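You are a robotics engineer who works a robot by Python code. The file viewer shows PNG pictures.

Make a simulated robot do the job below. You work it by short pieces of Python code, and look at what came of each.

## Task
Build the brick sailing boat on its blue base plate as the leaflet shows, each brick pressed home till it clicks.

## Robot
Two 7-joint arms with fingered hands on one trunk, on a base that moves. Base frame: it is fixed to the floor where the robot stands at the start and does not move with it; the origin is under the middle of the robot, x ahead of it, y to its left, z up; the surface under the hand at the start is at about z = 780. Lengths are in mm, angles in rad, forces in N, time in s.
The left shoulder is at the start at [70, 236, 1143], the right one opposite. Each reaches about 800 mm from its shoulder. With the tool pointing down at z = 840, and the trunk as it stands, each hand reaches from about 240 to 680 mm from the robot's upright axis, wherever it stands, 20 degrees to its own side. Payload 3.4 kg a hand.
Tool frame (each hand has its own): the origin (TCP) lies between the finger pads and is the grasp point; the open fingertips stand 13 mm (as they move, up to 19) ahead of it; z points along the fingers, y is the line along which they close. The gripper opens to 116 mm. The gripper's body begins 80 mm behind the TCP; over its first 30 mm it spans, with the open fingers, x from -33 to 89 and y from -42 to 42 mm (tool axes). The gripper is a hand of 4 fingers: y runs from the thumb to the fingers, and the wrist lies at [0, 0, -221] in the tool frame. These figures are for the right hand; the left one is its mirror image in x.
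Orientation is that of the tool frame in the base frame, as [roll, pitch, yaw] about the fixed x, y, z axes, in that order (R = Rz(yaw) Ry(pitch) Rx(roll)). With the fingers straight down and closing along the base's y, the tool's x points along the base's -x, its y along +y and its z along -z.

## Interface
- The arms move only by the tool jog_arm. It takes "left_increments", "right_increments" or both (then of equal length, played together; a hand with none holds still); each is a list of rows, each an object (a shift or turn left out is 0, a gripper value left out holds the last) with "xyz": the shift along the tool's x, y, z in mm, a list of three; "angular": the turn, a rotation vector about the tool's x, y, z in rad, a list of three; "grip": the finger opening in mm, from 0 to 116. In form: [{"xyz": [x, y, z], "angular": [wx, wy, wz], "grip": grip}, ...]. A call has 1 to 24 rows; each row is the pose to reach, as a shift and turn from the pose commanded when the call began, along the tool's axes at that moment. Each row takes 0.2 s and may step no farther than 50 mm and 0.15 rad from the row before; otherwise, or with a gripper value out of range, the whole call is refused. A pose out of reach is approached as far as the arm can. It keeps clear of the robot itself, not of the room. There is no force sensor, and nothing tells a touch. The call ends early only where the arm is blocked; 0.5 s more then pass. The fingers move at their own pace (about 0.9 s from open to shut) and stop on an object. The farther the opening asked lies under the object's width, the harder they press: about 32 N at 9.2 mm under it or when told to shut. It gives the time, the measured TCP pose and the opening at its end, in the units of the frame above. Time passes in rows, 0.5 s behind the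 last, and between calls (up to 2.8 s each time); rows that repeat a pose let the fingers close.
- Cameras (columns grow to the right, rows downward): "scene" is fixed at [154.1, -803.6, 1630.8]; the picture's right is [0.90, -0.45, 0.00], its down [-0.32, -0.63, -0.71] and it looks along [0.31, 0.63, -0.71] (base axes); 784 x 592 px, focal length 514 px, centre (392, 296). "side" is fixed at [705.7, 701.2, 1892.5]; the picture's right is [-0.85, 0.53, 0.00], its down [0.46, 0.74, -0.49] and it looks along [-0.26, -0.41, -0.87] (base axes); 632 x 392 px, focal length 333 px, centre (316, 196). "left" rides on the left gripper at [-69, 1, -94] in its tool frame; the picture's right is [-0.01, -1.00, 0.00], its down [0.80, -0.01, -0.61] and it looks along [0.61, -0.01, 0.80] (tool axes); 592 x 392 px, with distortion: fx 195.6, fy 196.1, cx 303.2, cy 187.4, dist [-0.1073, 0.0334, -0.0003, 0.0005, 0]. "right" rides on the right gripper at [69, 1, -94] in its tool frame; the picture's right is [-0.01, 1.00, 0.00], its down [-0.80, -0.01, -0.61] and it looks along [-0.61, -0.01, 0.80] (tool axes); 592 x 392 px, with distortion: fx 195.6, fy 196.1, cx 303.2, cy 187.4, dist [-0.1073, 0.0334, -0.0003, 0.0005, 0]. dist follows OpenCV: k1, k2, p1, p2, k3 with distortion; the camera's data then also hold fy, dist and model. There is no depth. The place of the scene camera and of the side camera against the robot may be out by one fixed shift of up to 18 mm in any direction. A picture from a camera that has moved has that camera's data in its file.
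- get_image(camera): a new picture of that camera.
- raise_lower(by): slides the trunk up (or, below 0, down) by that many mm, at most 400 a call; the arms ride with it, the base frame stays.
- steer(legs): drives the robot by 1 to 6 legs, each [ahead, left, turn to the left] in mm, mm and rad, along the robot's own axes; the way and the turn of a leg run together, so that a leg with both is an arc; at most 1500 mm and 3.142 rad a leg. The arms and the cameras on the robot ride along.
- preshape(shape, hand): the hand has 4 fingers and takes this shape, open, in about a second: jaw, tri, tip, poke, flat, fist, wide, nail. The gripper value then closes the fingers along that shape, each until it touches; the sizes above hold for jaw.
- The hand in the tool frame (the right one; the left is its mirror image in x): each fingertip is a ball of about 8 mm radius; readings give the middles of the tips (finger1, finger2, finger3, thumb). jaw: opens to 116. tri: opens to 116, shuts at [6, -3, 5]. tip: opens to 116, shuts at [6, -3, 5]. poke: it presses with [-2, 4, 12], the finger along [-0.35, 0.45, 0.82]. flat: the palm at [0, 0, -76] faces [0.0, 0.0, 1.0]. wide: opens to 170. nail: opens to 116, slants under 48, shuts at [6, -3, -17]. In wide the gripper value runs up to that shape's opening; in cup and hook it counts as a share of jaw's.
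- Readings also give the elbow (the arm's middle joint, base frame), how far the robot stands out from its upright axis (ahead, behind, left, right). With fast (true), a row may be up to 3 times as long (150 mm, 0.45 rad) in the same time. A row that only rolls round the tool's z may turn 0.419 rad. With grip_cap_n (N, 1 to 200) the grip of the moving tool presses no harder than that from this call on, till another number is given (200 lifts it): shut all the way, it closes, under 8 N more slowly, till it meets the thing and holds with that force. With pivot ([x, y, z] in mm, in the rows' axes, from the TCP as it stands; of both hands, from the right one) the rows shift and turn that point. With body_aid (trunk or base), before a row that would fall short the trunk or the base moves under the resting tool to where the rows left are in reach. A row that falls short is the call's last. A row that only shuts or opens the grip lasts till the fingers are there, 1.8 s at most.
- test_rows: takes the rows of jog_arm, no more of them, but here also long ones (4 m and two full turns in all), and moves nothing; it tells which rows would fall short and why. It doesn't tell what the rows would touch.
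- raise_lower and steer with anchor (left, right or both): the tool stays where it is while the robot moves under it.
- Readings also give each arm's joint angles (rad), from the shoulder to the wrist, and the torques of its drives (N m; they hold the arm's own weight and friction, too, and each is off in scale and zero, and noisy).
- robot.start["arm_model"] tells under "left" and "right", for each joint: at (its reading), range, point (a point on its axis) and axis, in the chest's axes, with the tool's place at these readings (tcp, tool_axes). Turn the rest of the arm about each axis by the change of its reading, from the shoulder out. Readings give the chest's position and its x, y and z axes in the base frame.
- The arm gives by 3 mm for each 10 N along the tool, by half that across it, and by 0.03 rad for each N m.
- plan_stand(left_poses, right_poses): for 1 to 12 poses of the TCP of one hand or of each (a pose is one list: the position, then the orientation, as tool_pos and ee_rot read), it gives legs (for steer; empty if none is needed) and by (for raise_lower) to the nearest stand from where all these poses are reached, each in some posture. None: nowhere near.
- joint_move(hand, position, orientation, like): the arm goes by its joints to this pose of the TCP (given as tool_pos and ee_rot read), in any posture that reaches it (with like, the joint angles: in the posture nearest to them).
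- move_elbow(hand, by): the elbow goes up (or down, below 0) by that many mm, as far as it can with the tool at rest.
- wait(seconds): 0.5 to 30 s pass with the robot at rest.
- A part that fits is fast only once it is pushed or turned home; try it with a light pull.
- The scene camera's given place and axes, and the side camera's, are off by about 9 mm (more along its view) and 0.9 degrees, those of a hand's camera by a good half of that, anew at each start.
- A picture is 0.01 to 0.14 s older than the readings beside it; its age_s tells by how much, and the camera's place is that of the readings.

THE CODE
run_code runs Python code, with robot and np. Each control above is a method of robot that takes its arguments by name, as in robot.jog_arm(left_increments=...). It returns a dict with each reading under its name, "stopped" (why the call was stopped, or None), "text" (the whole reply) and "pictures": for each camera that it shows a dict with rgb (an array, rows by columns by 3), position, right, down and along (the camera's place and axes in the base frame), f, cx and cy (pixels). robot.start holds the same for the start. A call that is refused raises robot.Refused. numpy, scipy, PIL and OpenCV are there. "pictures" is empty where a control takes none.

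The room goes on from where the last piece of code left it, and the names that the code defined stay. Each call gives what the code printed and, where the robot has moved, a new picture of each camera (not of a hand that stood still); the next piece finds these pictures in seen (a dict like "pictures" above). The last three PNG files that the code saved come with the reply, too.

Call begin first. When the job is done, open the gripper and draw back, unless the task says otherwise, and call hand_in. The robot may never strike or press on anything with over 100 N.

Request:
begin()

```text
The code runs in /workdir/runs/start0.
time: 0.0
left_tool_pos: [303.8, 393.3, 1026.4]
left_ee_rot: [-3.139, -0.001, -3.141]
left_opening: 115.9
left_shape: jaw
left_fingertips: [[-19.0, 65.9, 4.9], [18.9, 66.0, 5.5], [19.3, -66.5, 4.7], [-18.8, -65.7, 4.4]]
left_joint angles: [-0.784, 1.356, 1.248, 2.264, 1.749, -2.012, 2.115]
left_joint torques: [3.48, 5.78, 5.42, -0.88, 0.05, 0.03, -0.01]
left_elbow: [54.4, 508.5, 1113.2]
right_tool_pos: [412.7, 5.6, 1031.3]
right_ee_rot: [-3.14, 0.0, -3.141]
right_opening: 115.9
right_shape: jaw
right_fingertips: [[19.8, 65.6, 4.6], [-18.6, 65.9, 5.1], [-18.5, -66.5, 4.6], [18.2, -66.1, 5.1]]
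right_joint angles: [1.468, 0.204, -1.121, 1.676, -1.635, 2.007, 3.004]
right_joint torques: [12.35, -0.63, 6.29, 0.89, -0.07, -0.01, -0.04]
right_elbow: [343.1, -264.3, 1126.4]
trunk travel left (down, up): [-650.0, 290.0]
robot x, y, heading: [3.1, 0.2, -0.002]
stands out: [452.0, 263.0, 576.0, 329.0]
chest position: [2.5, 1.8, 1143.4]
chest axes: [[1.0, 0.0, -0.0021], [0.0, 1.0, -0.0015], [0.0021, 0.0015, 1.0]]
at 0 s; pictures: scene, right, left, side
```

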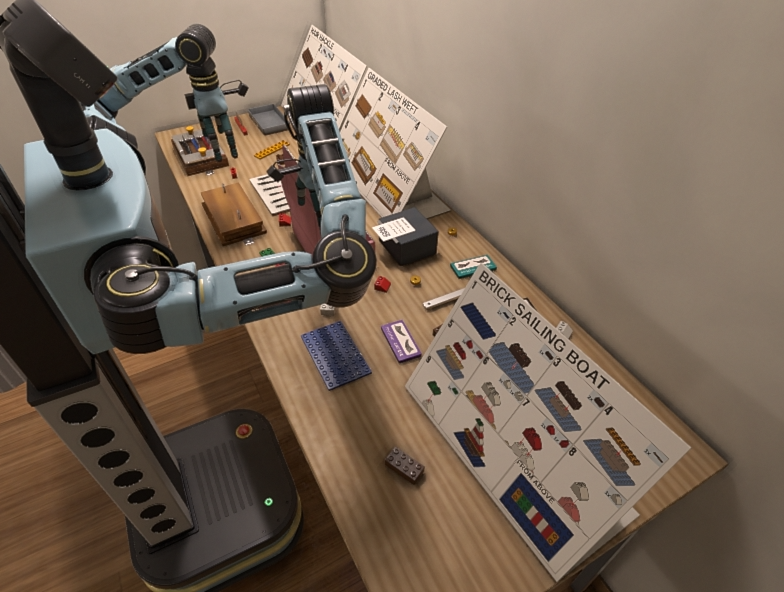

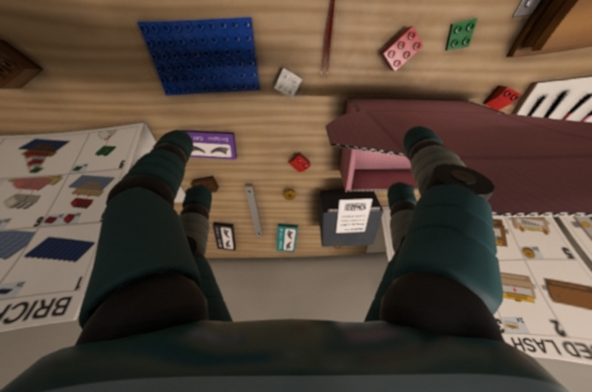

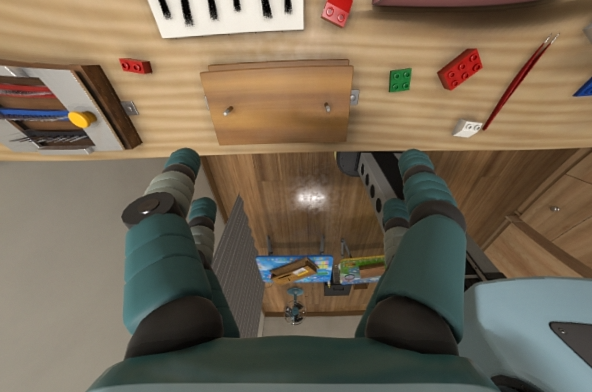

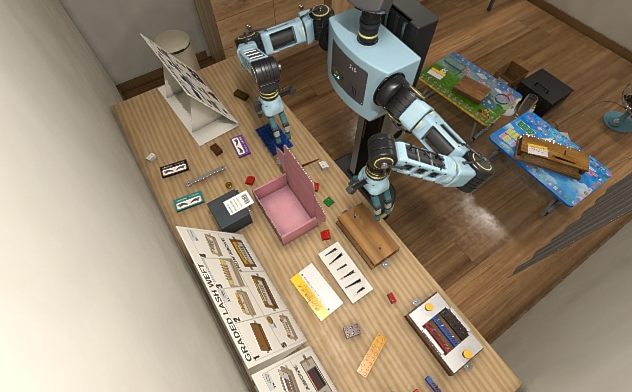

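```python
from PIL import Image
import cv2, json
print(robot.start.keys())
P=robot.start['pictures']
for k,v in P.items():
    print(k,{a:(b if a!='rgb' else b.shape) for a,b in v.items()})
def crop(rgb,box,s,name):
    im=Image.fromarray(rgb).crop(box); im=im.resize((int(im.width*s),int(im.height*s)),Image.LANCZOS); im.save(name)
crop(P['scene']['rgb'],(390,250,710,592),3.5,'a.png')
crop(P['side']['rgb'],(100,20,520,392),3,'b.png')
crop(P['scene']['rgb'],(140,60,520,420),3,'c.png')
print(robot.start['arm_model'])
```

```text
dict_keys(['stopped', 'text', 'time', 'left_tool_pos', 'left_ee_rot', 'left_opening', 'left_shape', 'left_fingertips', 'left_joint angles', 'left_joint torques', 'left_elbow', 'right_tool_pos', 'right_ee_rot', 'right_opening', 'right_shape', 'right_fingertips', 'right_joint angles', 'right_joint torques', 'right_elbow', 'trunk travel left (down, up)', 'robot x, y, heading', 'stands out', 'chest position', 'chest axes', 'pictures', 'arm_model'])
scene {'position': array([ 154.1, -803.6, 1630.8]), 'right': array([ 0.8952, -0.4456,  0.    ]), 'down': array([-0.3157, -0.6341, -0.7059]), 'along': array([ 0.3146,  0.6319, -0.7083]), 'f': 513.7, 'cx': 392.0, 'cy': 296.0, 'age_s': 0.093, 'rgb': (592, 784, 3)}
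right {'position': array([ 342. ,    4.9, 1127.4]), 'right': array([ 0.0086,  1.    , -0.0013]), 'down': array([ 0.795 , -0.0061,  0.6067]), 'along': array([ 0.6067, -0.0062, -0.795 ]), 'f': 195.6, 'cx': 303.2, 'cy': 187.4, 'fy': 196.1, 'dist': array([-0.1073,  0.0334, -0.0003,  0.0005,  0.    ]), 'model': 'radial', 'age_s': 0.099, 'rgb': (392, 592, 3)}
left {'position': array([ 373.2,  392. , 1120.5]), 'right': array([ 0.0091, -1.    ,  0.0017]), 'down': array([-0.7935, -0.0062,  0.6086]), 'along': array([-0.6085, -0.0068, -0.7935]), 'f': 195.6, 'cx': 303.2, 'cy': 187.4, 'fy': 196.1, 'dist': array([-0.1073,  0.0334, -0.0003,  0.0005,  0.    ]), 'model': 'radial', 'age_s': 0.118, 'rgb': (392, 592, 3)}
side {'position': array([ 705.7,  701.2, 1892.5]), 'right': array([-0.8473,  0.5312,  0.    ]), 'down': array([ 0.4638,  0.7397, -0.4876]), 'along': array([-0.259 , -0.4131, -0.8731]), 'f': 332.6, 'cx': 316.0, 'cy': 196.0, 'age_s': 0.119, 'rgb': (392, 632, 3)}
{'left': {'at': [-0.78383, 1.35595, 1.24739, 2.26387, 1.74795, -2.01289, 2.11551], 'range': [[-1.15192, 2.96706], [-0.40143, 2.56563], [-2.56563, 2.56563], [0.03491, 2.51327], [-2.86234, 2.86234], [-2.00713, 2.00713], [-3.00197, 3.00197]], 'point': [[67.6, 167.5, 0.5], [67.6, 234.4, 0.6], [55.3, 314.6, -11.7], [51.7, 507.5, -28.0], [139.4, 487.1, 18.4], [298.6, 390.3, 107.0], [298.8, 390.3, 52.0]], 'axis': [[0.0, -1.0, -0.0015], [0.7097, 0.001, -0.7045], [0.1502, -0.9772, 0.1498], [0.4541, -0.0664, -0.8885], [-0.7715, 0.4694, -0.4295], [-0.5186, -0.855, -0.0028], [-0.0031, -0.0014, 1.0]], 'slides': [False, False, False, False, False, False, False], 'tcp': [299.3, 390.6, -114.4], 'tool_axes': [[-1.0, 0.0005, -0.0031], [0.0005, 1.0, 0.0014], [0.0031, 0.0014, -1.0]]}, 'right': {'at': [1.4673, 0.20455, -1.12015, 1.67517,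 -1.63555, 2.00661, 3.00371], 'range': [[-1.15192, 2.96706], [-0.40143, 2.56563], [-2.56563, 2.56563], [0.03491, 2.51327], [-2.86234, 2.86234], [-2.00713, 2.00713], [-3.00197, 3.00197]], 'point': [[67.6, -170.9, 0.0], [67.6, -237.8, -0.1], [147.5, -254.4, -8.3], [340.5, -268.0, -15.4], [380.9, -184.0, 24.2], [406.4, 1.1, 111.7], [406.5, 1.2, 56.7]], 'axis': [[0.0, -1.0, -0.0015], [-0.1013, 0.0015, -0.9949], [0.9741, -0.2029, -0.0995], [0.0032, -0.4278, 0.9039], [0.1232, 0.8972, 0.4241], [-0.9905, 0.1375, -0.0031], [0.0033, 0.0018, -1.0]], 'slides': [False, False, False, False, False, False, False], 'tcp': [407.1, 1.5, -109.7], 'tool_axes': [[-1.0, 0.0001, -0.0033], [0.0001, 1.0, 0.0018], [0.0033, 0.0018, -1.0]]}}
at 0 s; pictures: a.png, b.png, c.png
```

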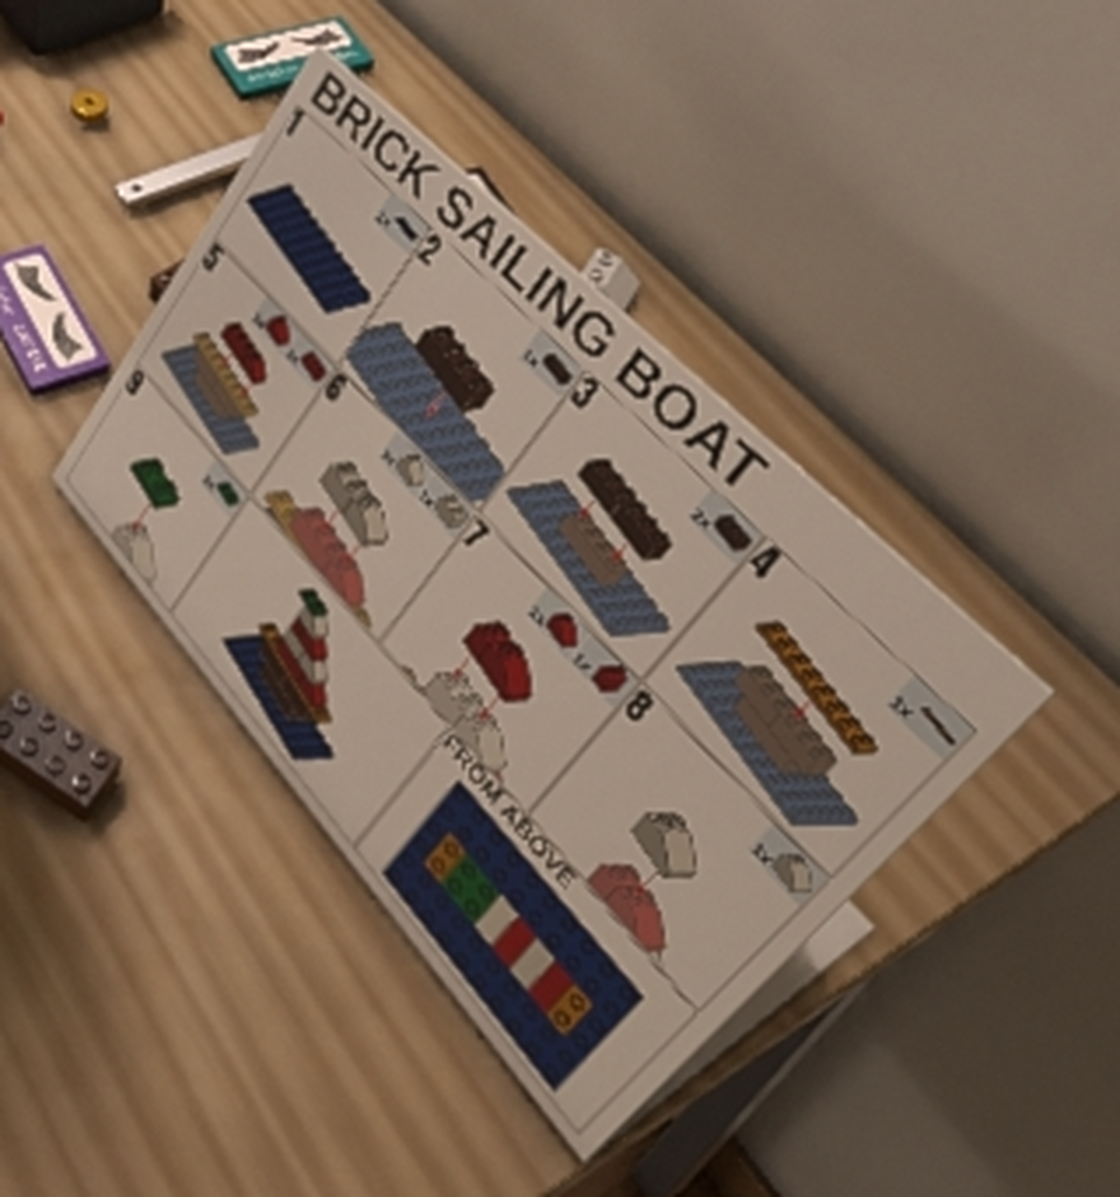

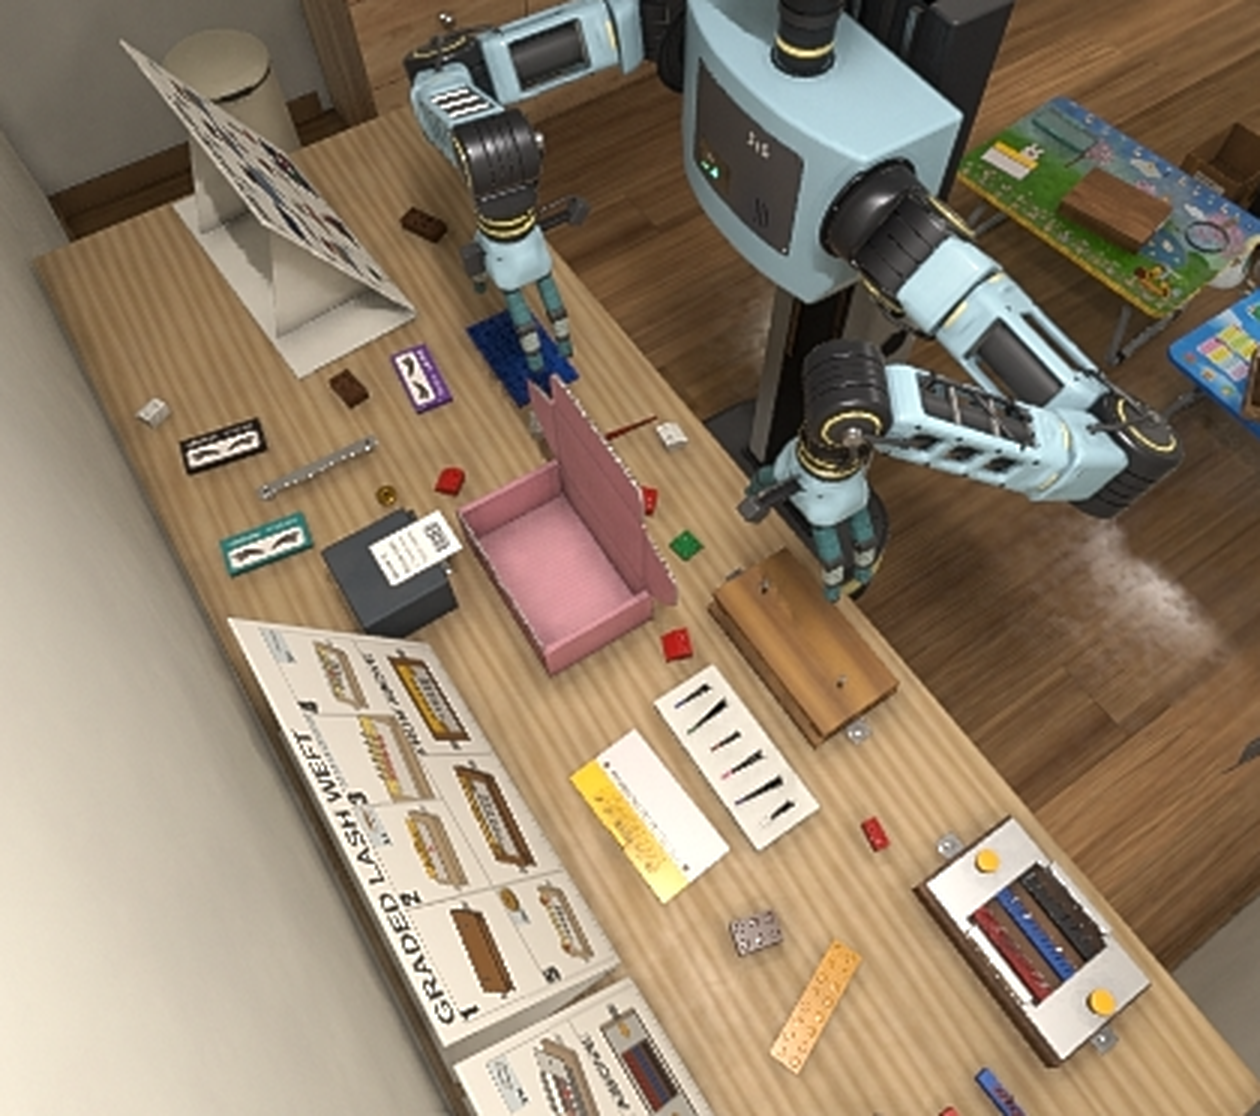

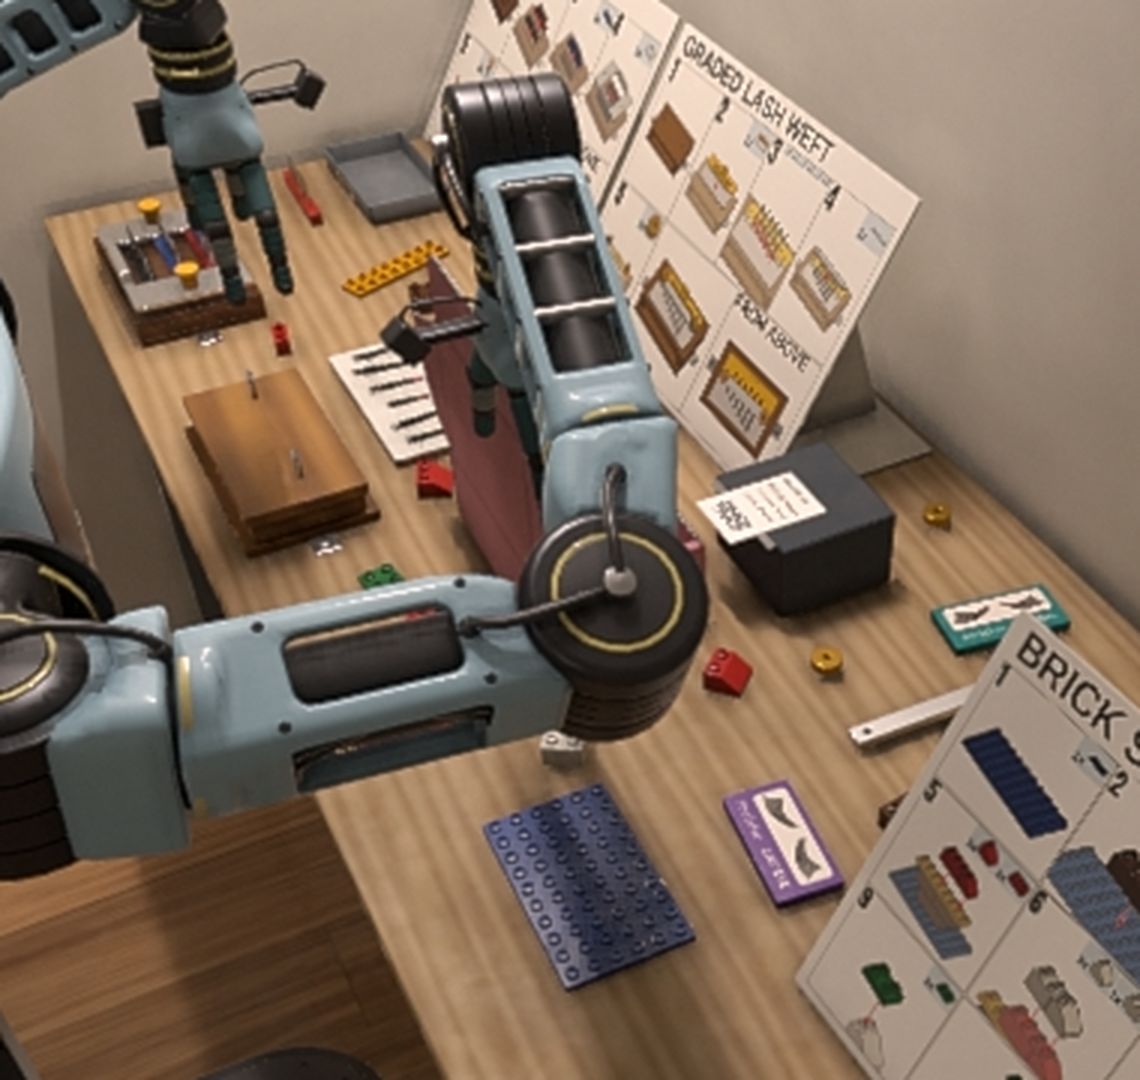

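```python
from scipy.spatial.transform import Rotation as Rot
np.set_printoptions(precision=2,suppress=True,linewidth=160)
def ray(c,u,v):
    if 'dist' in c:
        K=np.array([[c['f'],0,c['cx']],[0,c['fy'],c['cy']],[0,0,1]])
        p=cv2.undistortPointsIter(np.array([[[u,v]]],float),K,np.array(c['dist']),None,None,(3,100,1e-10))[0,0]
    else: p=np.array([(u-c['cx'])/c['f'],(v-c['cy'])/c['f']])
    d=c['along']+p[0]*c['right']+p[1]*c['down']
    return d/np.linalg.norm(d)
def hit(c,u,v,z=780):
    d=ray(c,u,v); return c['position']+d*(z-c['position'][2])/d[2]
def proj(c,X):
    X=np.atleast_2d(np.array(X,float))-c['position']
    x=X@c['right']/(X@c['along']); y=X@c['down']/(X@c['along'])
    if 'dist' in c:
        k1,k2,p1,p2,k3=c['dist']; r2=x*x+y*y; s=1+k1*r2+k2*r2*r2+k3*r2**3
        x,y=x*s+2*p1*x*y+p2*(r2+2*x*x), y*s+p1*(r2+2*y*y)+2*p2*x*y
        return np.c_[x*c['f']+c['cx'],y*c['fy']+c['cy']]
    return np.c_[x*c['f']+c['cx'],y*c['f']+c['cy']]
def tri(obs):
    A=np.zeros((3,3));b=np.zeros(3)
    for c,u,v in obs:
        d=ray(c,u,v);M=np.eye(3)-np.outer(d,d);A+=M;b+=M@c['position']
    return np.linalg.solve(A,b)
sc=P['scene'];sd=P['side']
print('leaf BL',hit(sc,405,385),'BR',hit(sc,556,581))
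print('leaf TL',tri([(sc,482,265),(sd,100+275/3,20+228/3)]),'TR',tri([(sc,691,447),(sd,100+122/3,20+40/3)]))
for n,uv in dict(p1=(302,335),p2=(340,321),p3=(371,372),p4=(330,389),brown=(405,465),red=(382,284),red2=(284,219),red3=(233,173),orange=(272,150),white=(327,309),white2=(564,327),tabA=(728,465),tabB=(158,132),tabC=(245,325),tabD=(360,592)).items():
    print(n,hit(sc,*uv,785))
for n,uv in dict(brown=(424,225),brown2=(349,388),white=(153,411),red=(450,481),white3=(671,435),red4=(650,500),green=(686,545),red2=(677,645),red3=(875,833),brown3=(755,932),orange=(816,1005),red5=(950,1112),pinkc1=(553,675),pinkc2=(650,620),pinkc3=(462,515)).items():
    print(n,hit(sd,100+uv[0]/3,20+uv[1]/3,790))
```

```text
leaf BL [ 443.53 -280.41  780.  ] BR [ 483.03 -696.98  780.  ]
leaf TL [ 602.   -275.44 1036.2 ] TR [ 643.86 -688.11 1046.64]
p1 [302.63 -68.88 785.  ]
p2 [391.69 -67.71 785.  ]
p3 [ 394.81 -224.66  785.  ]
p4 [ 305.24 -226.09  785.  ]
brown [ 363.99 -433.08  785.  ]
red [526.44  -2.33 785.  ]
red2 [397.97 348.43 785.  ]
red3 [331.5  641.91 785.  ]
orange [479.32 722.83 785.  ]
white [379.29 -20.61 785.  ]
white2 [ 824.62 -302.99  785.  ]
tabA [ 870.17 -685.05  785.  ]
tabB [ 167.42 1013.11  785.  ]
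tabC [200.01  14.46 785.  ]
tabD [ 212.45 -580.38  785.  ]
brown [ 386.94 -449.87  790.  ]
brown2 [ 609.55 -225.08  790.  ]
white [ 850.22 -330.27  790.  ]
red [559.53 -16.42 790.  ]
white3 [277.09  75.39 790.  ]
red4 [354.57 145.99 790.  ]
green [351.25 225.55 790.  ]
red2 [434.02 332.71 790.  ]
red3 [371.34 629.85 790.  ]
brown3 [538.79 642.87 790.  ]
orange [526.36 731.05 790.  ]
red5 [473.5  873.08 790.  ]
pinkc1 [577.36 287.36 790.  ]
pinkc2 [443.98 288.29 790.  ]
pinkc3 [569.47  37.52 790.  ]
at 0 s; pictures: none, as the robot has not moved
```

```python
from scipy.optimize import least_squares
AM=robot.start['arm_model']
S=dict(robot.start)
def eul(e): return Rot.from_euler('xyz',e).as_matrix()
def toe(R): return Rot.from_matrix(R).as_euler('xyz')
def rv(v): return Rot.from_rotvec(v).as_matrix()
def Rz(a): return rv([0,0,a])
def Ry(a): return rv([0,a,0])
def Rx(a): return rv([a,0,0])
DOWN=np.diag([-1.,1,-1])
def meas(h): return np.array(S[h+'_tool_pos'],float),eul(S[h+'_ee_rot'])
CMD={h:meas(h) for h in('left','right')}
def upd(r):
    for k,v in r.items():
        if k!='pictures': S[k]=v
    if r.get('stopped'): print('STOPPED:',r['stopped'])
    return r
def fk(h,q):
    m=AM[h];R=np.eye(3);t=np.zeros(3);pts=[]
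    for i in range(7):
        a=np.array(m['axis'][i]);a=a/np.linalg.norm(a);p=np.array(m['point'][i])
        Ri=rv(a*(q[i]-m['at'][i]));pts.append(R@p+t)
        t=R@(p-Ri@p)+t;R=R@Ri
    return R@np.array(m['tcp'])+t,R@np.array(m['tool_axes']).T,pts
def chest(): return np.array(S['chest position']),np.array(S['chest axes']).T
def ik(h,p,R,q0=None,c=None,w=0.02):
    cp,cR=c if c else chest()
    pl=cR.T@(np.array(p)-cp);Rl=cR.T@R
    rg=np.array(AM[h]['range']);mid=rg.mean(1);half=(rg[:,1]-rg[:,0])/2
    q0=np.clip(S[h+'_joint angles'] if q0 is None else q0,rg[:,0]+1e-3,rg[:,1]-1e-3)
    def f(q):
        a,b,_=fk(h,q)
        return np.r_[(a-pl)/10,Rot.from_matrix(b@Rl.T).as_rotvec()*20,w*((q-mid)/half)**3*5]
    s=least_squares(f,q0,bounds=(rg[:,0],rg[:,1]))
    return s.x,np.linalg.norm(s.fun[:6]),np.min(np.minimum(s.x-rg[:,0],rg[:,1]-s.x))
def mkrows(h,way,step=30,astep=0.12):
    p0,R0=CMD[h];rows=[];pp,Rp=p0,R0
    for w in way:
        p=np.array(w[0],float) if w[0] is not None else pp;R=w[1] if w[1] is not None else Rp;g=w[2] if len(w)>2 else None
        d=Rot.from_matrix(Rp.T@R).as_rotvec()
        n=max(1,int(np.ceil(max(np.linalg.norm(p-pp)/step,np.linalg.norm(d)/astep)-1e-6)))
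        for i in range(1,n+1):
            pi=pp+(p-pp)*i/n;Ri=Rp@rv(d*i/n);rows.append((pi,Ri,g))
        pp,Rp=p,R
    return rows
def rel(h,rows):
    p0,R0=CMD[h];out=[]
    for p,R,g in rows:
        o={'xyz':[float(x) for x in R0.T@(p-p0)],'angular':[float(x) for x in Rot.from_matrix(R0.T@R).as_rotvec()]}
        if g is not None:o['grip']=float(g)
        out.append(o)
    return out
def status(h):
    p,R=meas(h);pc,Rc=CMD[h]
    print(h,'t',S['time'],'pos',p,'err',p-pc,'rerr(deg)',np.degrees(Rot.from_matrix(R@Rc.T).as_rotvec()),'open',S[h+'_opening'],'q',np.array(S[h+'_joint angles']))
LAST={}
def go(h,way,step=30,astep=0.12,quiet=False,**kw):
    rows=mkrows(h,way,step,astep)
    while rows:
        ch,rows=rows[:24],rows[24:]
        r=upd(robot.jog_arm(**{h+'_increments':rel(h,ch)},**kw))
        LAST.update(r['pictures'])
        CMD[h]=(ch[-1][0],ch[-1][1])
        if r['stopped']:
            print(r['text']);CMD[h]=meas(h);break
    if not quiet: status(h)
    return r
def test(h,way):
    rows=mkrows(h,way,1e5,3.0)
    r=robot.test_rows(**{h+'_increments':rel(h,rows)});print(r['text']);return r
def resync():
    for h in CMD: CMD[h]=meas(h)
def img(cam):
    r=robot.get_image(camera=cam);return r['pictures'][cam]
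for h in('left','right'):
    a,b,_=fk(h,S[h+'_joint angles']);cp,cR=chest();print(cR@a+cp,meas(h)[0])
for yaw in np.radians([-135,-90,-45,0,45,90,135,180]):
    for dz in(0,100,200):
        c=(np.array([2.5,1.8,1143.4+dz]),np.eye(3))
        q,e,m=ik('right',[350,-150,810],Rz(yaw)@DOWN,c=c)
        print(round(np.degrees(yaw)),dz,q,round(e,3),round(m,2))
```

```text
[ 301.65  391.95 1027.9 ] [ 303.8  393.3 1026.4]
[ 408.99    3.24 1032.86] [ 412.7    5.6 1031.3]
-135 0 [-0.28 -0.4   0.41  2.39 -2.86  1.9   3.  ] 15.907 0.0
-135 100 [-0.36 -0.4   0.39  2.1  -2.86  1.56  3.  ] 14.068 0.0
-135 200 [-0.3  -0.4   0.44  1.74 -2.86  1.25  3.  ] 12.106 0.0
-90 0 [-0.18 -0.06  0.05  2.3  -2.86  2.01  3.  ] 8.342 0.0
-90 100 [-0.21 -0.02  0.02  2.03 -2.86  1.79  3.  ] 7.314 0.0
-90 200 [-0.2   0.01 -0.02  1.69 -2.86  1.47  3.  ] 6.521 0.0
-45 0 [ 0.07  0.4  -0.43  2.24 -2.67  2.01  3.  ] 2.289 0.0
-45 100 [ 0.03  0.38 -0.54  2.   -2.79  1.81  3.  ] 0.001 0.0
-45 200 [ 0.04  0.39 -0.65  1.68 -2.81  1.48  3.  ] 0.001 0.0
0 0 [ 1.09  0.91 -1.47  2.2  -1.97  1.52  2.86] 0.001 0.14
0 100 [ 0.66  0.8  -1.29  2.   -2.28  1.46  2.71] 0.001 0.29
0 200 [ 0.5   0.67 -1.28  1.68 -2.44  1.27  2.6 ] 0.001 0.4
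45 0 [ 1.3   0.91 -1.69  2.2  -1.9   1.41  2.12] 0.001 0.31
45 100 [ 0.97  0.83 -1.63  2.   -2.16  1.31  2.05] 0.0 0.52
45 200 [ 0.77  0.69 -1.62  1.68 -2.3   1.13  1.97] 0.0 0.56
90 0 [ 1.34  0.9  -1.73  2.2  -1.89  1.39  1.34] 0.0 0.31
90 100 [ 1.04  0.82 -1.7   2.   -2.14  1.27  1.28] 0.0 0.52
90 200 [ 0.83  0.69 -1.7   1.68 -2.27  1.1   1.21] 0.0 0.59
135 0 [ 1.34  0.9  -1.73  2.2  -1.89  1.39  0.56] 0.0 0.31
135 100 [ 1.04  0.82 -1.71  2.   -2.13  1.27  0.5 ] 0.0 0.52
135 200 [ 0.84  0.69 -1.71  1.68 -2.27  1.09  0.43] 0.0 0.59
180 0 [ 1.34  0.9  -1.73  2.2  -1.89  1.39 -0.23] 0.0 0.31
180 100 [ 1.04  0.82 -1.71  2.   -2.13  1.27 -0.28] 0.0 0.52
180 200 [ 0.84  0.69 -1.71  1.68 -2.27  1.09 -0.36] 0.0 0.59
at 0 s; pictures: none, as the robot has not moved
```

```python
r=upd(robot.raise_lower(by=130)); resync(); status('right'); status('left')
CAMT={'right':np.array([69,1,-94.]),'left':np.array([-69,1,-94.])}
BL=np.array([450,-285,780.]);BR=np.array([490,-700,780.]);TL=np.array([605,-278,1038.])
ex=(BR-BL)/np.linalg.norm(BR-BL);ey=TL-BL;ey-=ex*(ey@ex);ey/=np.linalg.norm(ey);nn=np.cross(ex,ey);print(ex,ey,nn)
Rv=Rz(0.095)@Ry(-np.radians(22))@DOWN
print(Rv@np.array([-.61,0,.8]))
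def leafpose(a,b,d): 
    c=BL+ex*a+ey*b+nn*d
    return c-Rv@CAMT['right']
pt=leafpose(120,160,270);print(pt)
test('right',[([400,-250,1120],DOWN),(pt,Rv)])
```

```text
right t 2.4 pos [ 413.1    4.8 1161. ] err [0. 0. 0.] rerr(deg) [0. 0. 0.] open 115.9 q [ 1.47  0.2  -1.12  1.67 -1.64  2.01  3.  ]
left t 2.4 pos [ 304.3  394.5 1155.3] err [0. 0. 0.] rerr(deg) [0. 0. 0.] open 115.9 q [-0.79  1.36  1.25  2.26  1.75 -2.01  2.12]
[ 0.1 -1.   0. ] [0.51 0.05 0.86] [-0.85 -0.08  0.51]
[ 0.86  0.08 -0.51]
[ 411.96 -410.34  994.87]
every row is in reach
right fingertips at the last pose, as now bent (base frame): [[387.0, -347.0, 984.0], [422.0, -344.0, 998.0], [435.0, -475.0, 998.0], [400.0, -479.0, 984.0]]
at 2 s; pictures: scene, right, left, side
```

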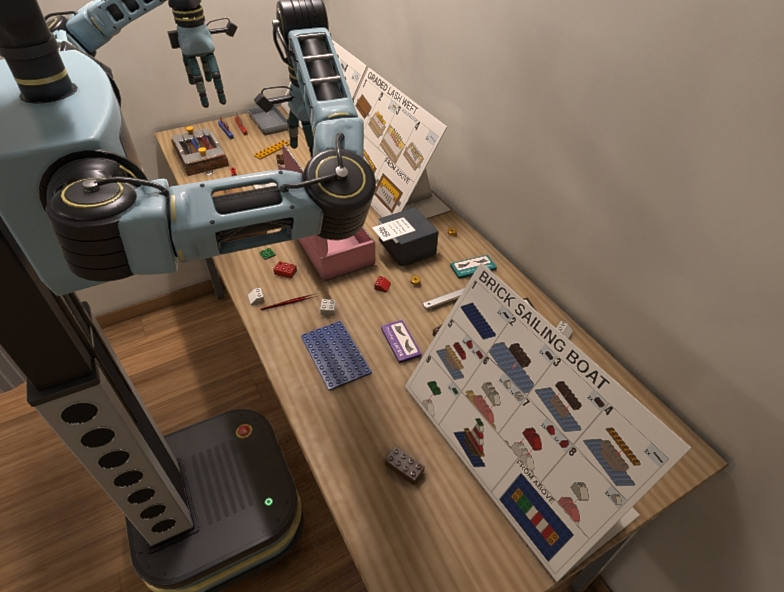

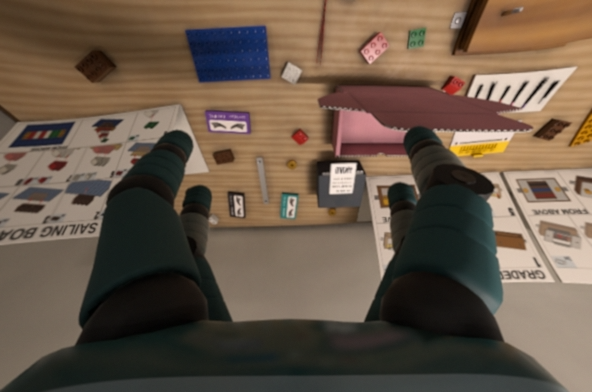

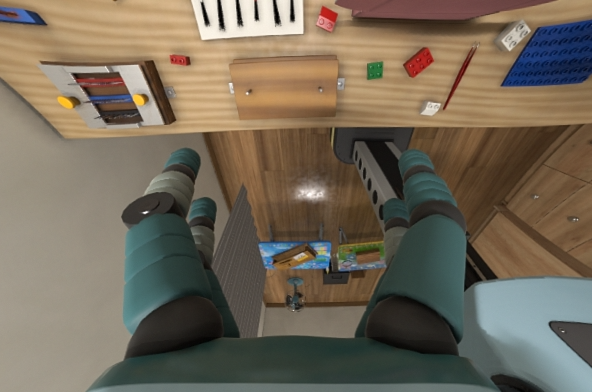

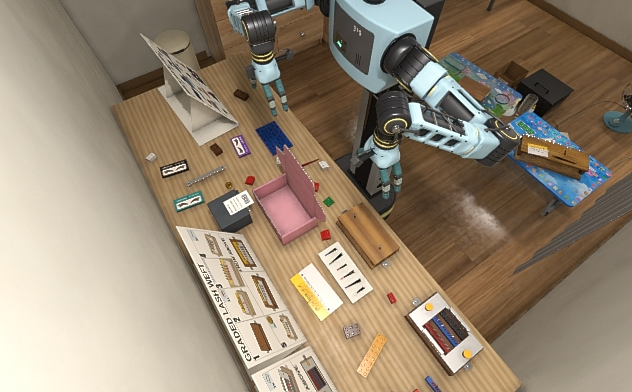

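```python
VIEWS=[P['right'],P['left'],seen['right'],seen['left']]
go('right',[([400,-250,1100],DOWN),(pt,Rv)])
def rectify(c,o,ax,ay,w,h,s=3,interp=cv2.INTER_CUBIC):
    a,b=np.meshgrid((np.arange(int(w*s))+.5)/s,(np.arange(int(h*s))+.5)/s)
    X=np.array(o)+a.reshape(-1,1)*np.array(ax)+b.reshape(-1,1)*np.array(ay)
    uv=proj(c,X).astype(np.float32)-0.5
    bad=((X-c['position'])@c['along'])<0.35*np.linalg.norm(X-c['position'],axis=1)
    uv[bad]=-10
    return cv2.remap(c['rgb'],uv[:,0].reshape(a.shape),uv[:,1].reshape(a.shape),interp)
c=img('right');LV=[c]
Image.fromarray(rectify(c,BL-ex*20+ey*320,ex,-ey,460,340,2.5)).save('a.png')
```

```text
right t 6.2 pos [ 408.4 -411.7  993.7] err [-3.56 -1.36 -1.17] rerr(deg) [0.13 0.13 0.2 ] open 115.9 q [ 1.3   1.77 -1.57  2.16 -1.81  0.95  1.94]
at 6 s; pictures: scene, right, side, a.png
```

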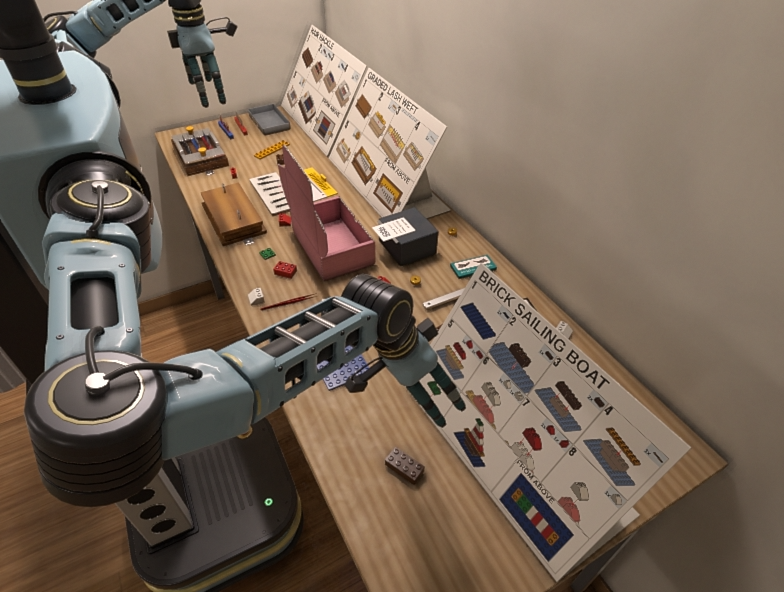

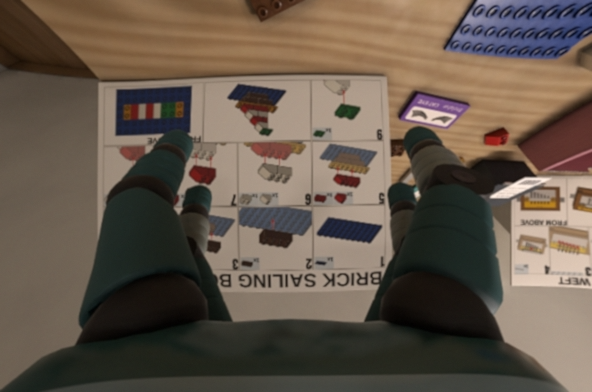

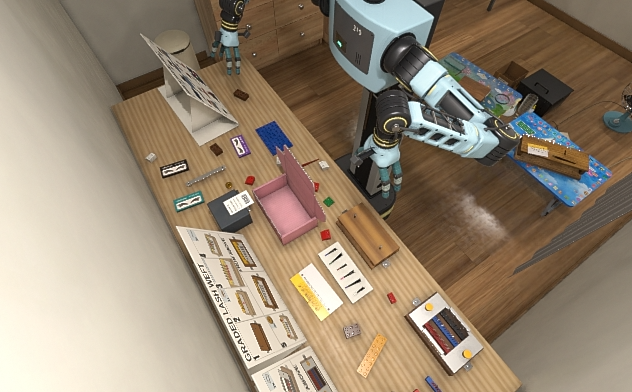

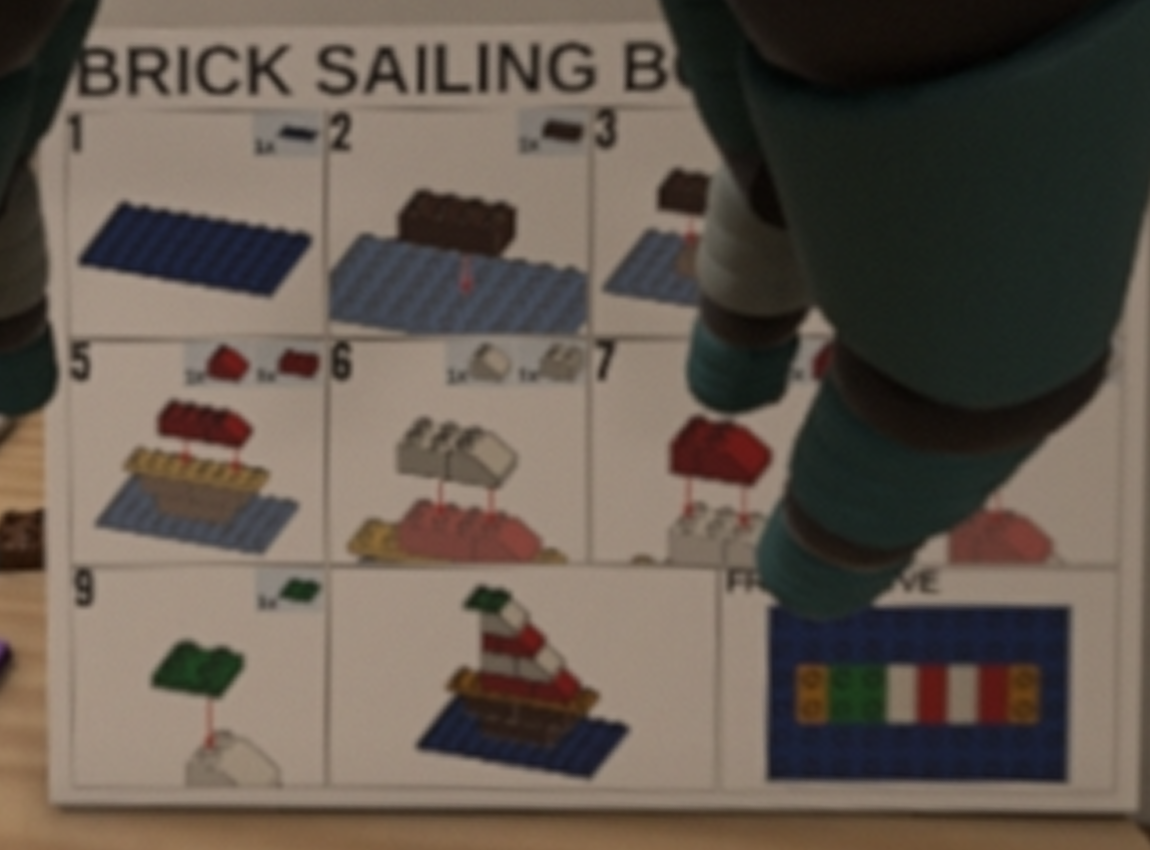

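```python
pan={'2':(163,232),'3':(267,232),'4':(372,232),'8':(372,140),'7':(267,140),'6':(163,140),'5':(58,140),'9':(58,50),'all':(190,50),'top':(348,50)}
PI={}
for k,(a,b) in pan.items():
    go('right',[(leafpose(a,b+(10 if b<60 else 0),190),Rv)],step=25,quiet=True)
    c=img('right');LV.append(c)
    PI[k]=rectify(c,BL+ex*(a-62)+ey*(b+52)+nn*10,ex,-ey,124,104,5)
status('right')
Image.fromarray(np.vstack([np.hstack([PI['2'],PI['3']]),np.hstack([PI['4'],PI['5']])])).save('a.png')
Image.fromarray(np.vstack([np.hstack([PI['6'],PI['7']]),np.hstack([PI['8'],PI['9']])])).save('b.png')
Image.fromarray(np.hstack([PI['all'],PI['top']])).save('c.png')
```

```text
right t 23.0 pos [ 447.4 -634.3  865.6] err [-3.45  1.34 -2.36] rerr(deg) [0.34 0.09 0.12] open 115.9 q [ 0.78  1.34 -1.31  0.93 -1.08  0.76  0.8 ]
at 23 s; pictures: scene, right, side, a.png, b.png, c.png
```

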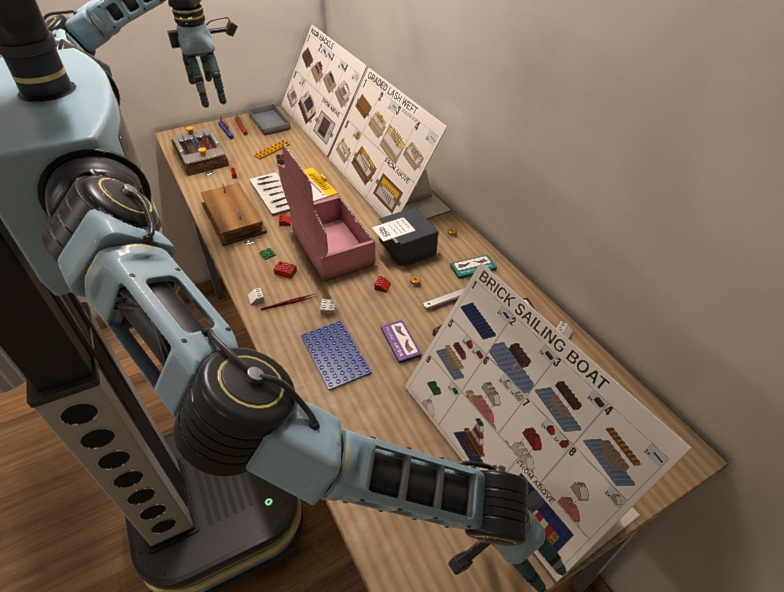

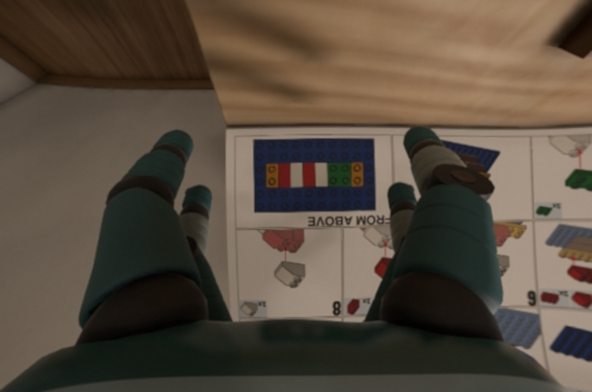

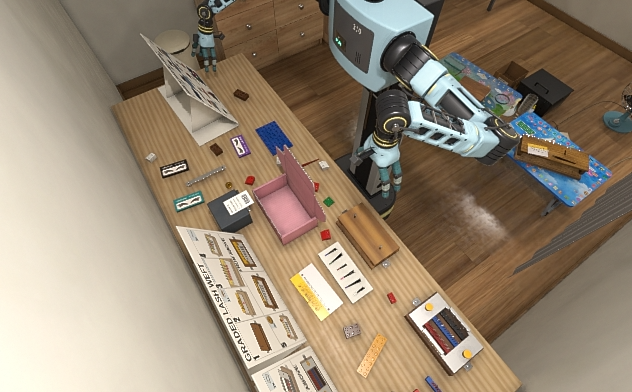

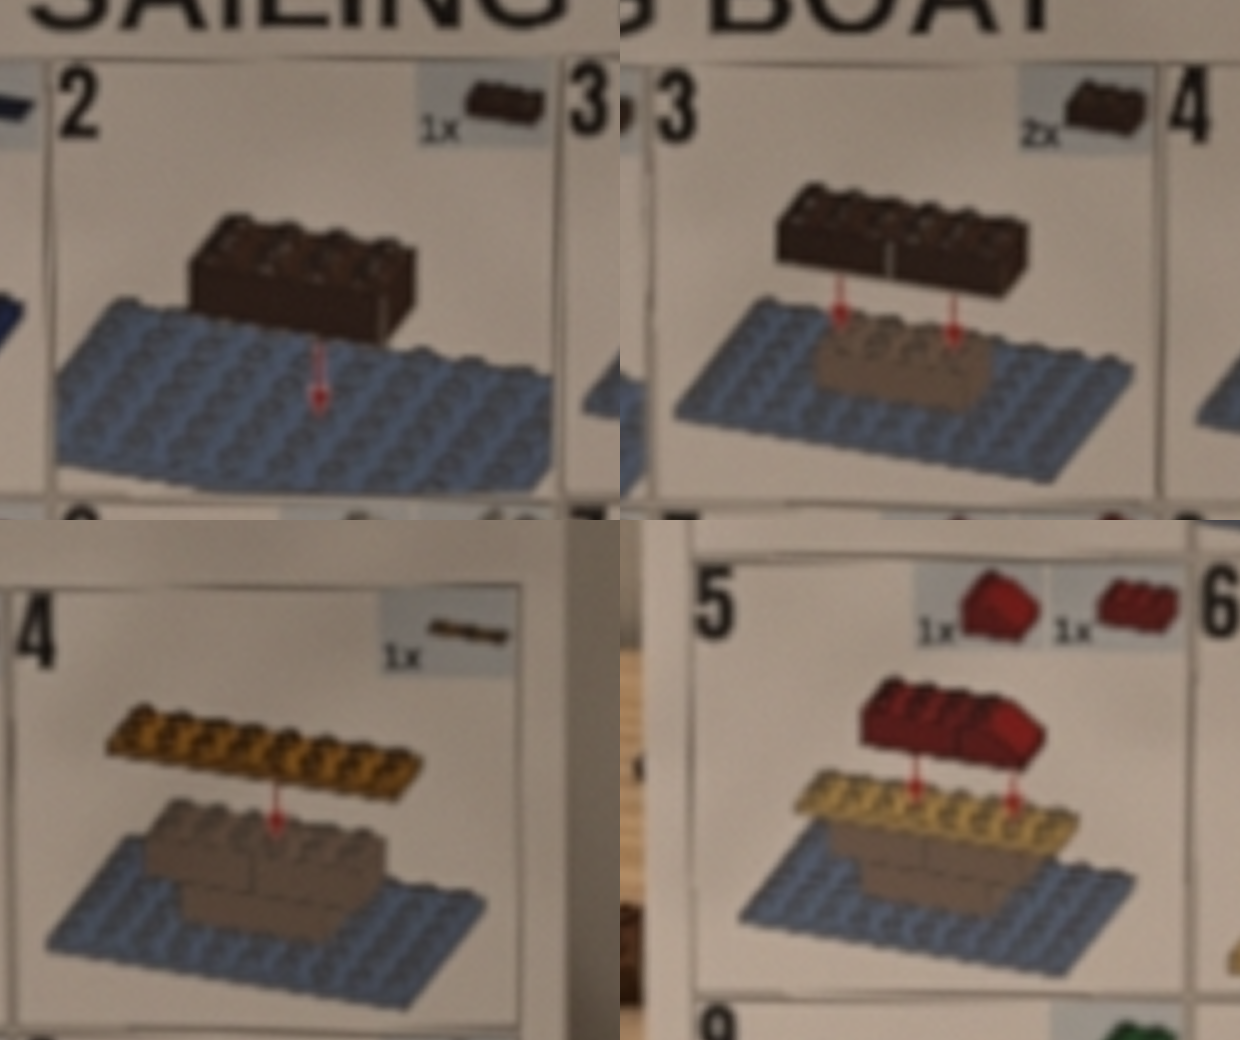

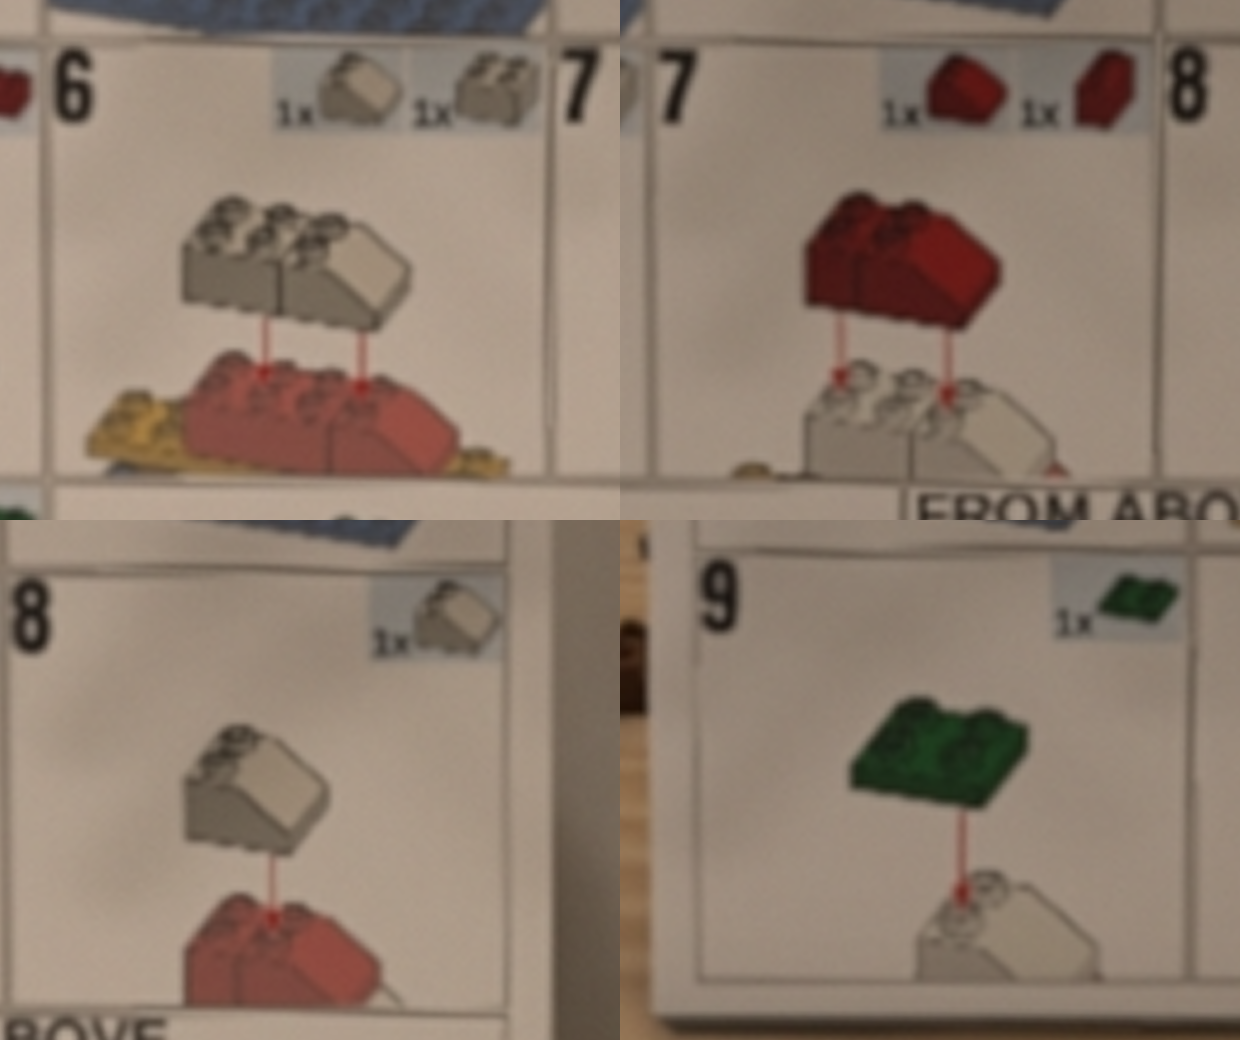

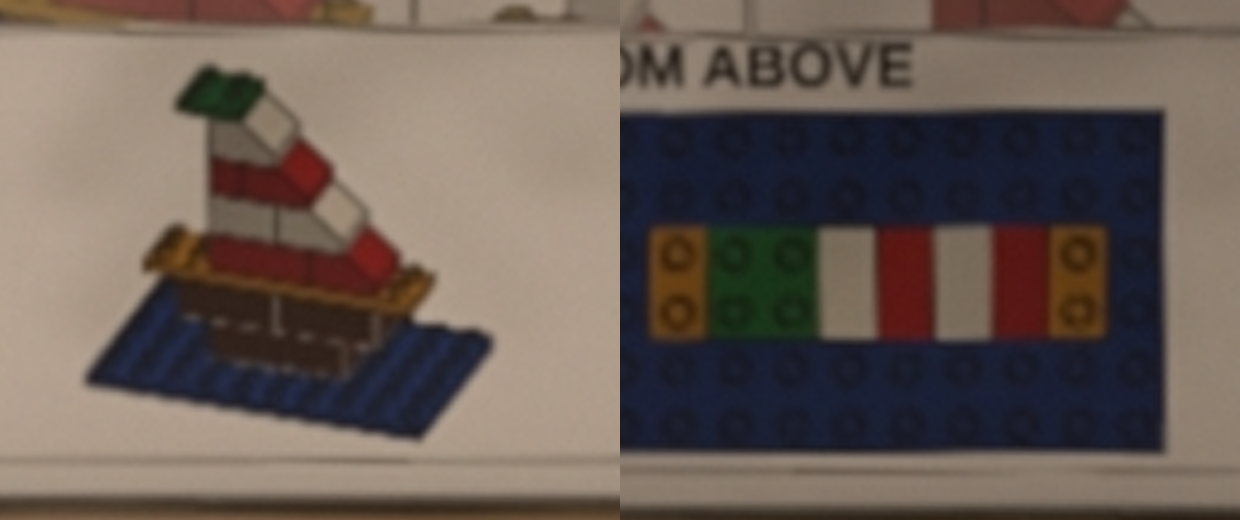

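```python
go('right',[([380,-600,950],Rv),([360,-420,960],Rz(np.pi/4)@DOWN),([355,-190,880],Rz(np.pi/2)@DOWN)])
def top(c,cx,cy,z,w=220,h=160,s=5):
    # picture: right = -y, up = +x
    return rectify(c,[cx+h/2,cy+w/2,z],[0,-1,0],[-1,0,0],w,h,s)
c=img('right')
Image.fromarray(top(c,355,-150,788)).save('a.png')
Image.fromarray(c['rgb']).resize((1184,784),Image.BICUBIC).save('b.png')
```

```text
right t 28.4 pos [ 352.8 -191.5  881.2] err [-2.2 -1.5  1.2] rerr(deg) [-0.06 -0.03 -0.24] open 115.9 q [ 0.74  0.98 -1.27  2.12 -2.16  1.46  1.11]
at 28 s; pictures: scene, right, side, a.png, b.png
```

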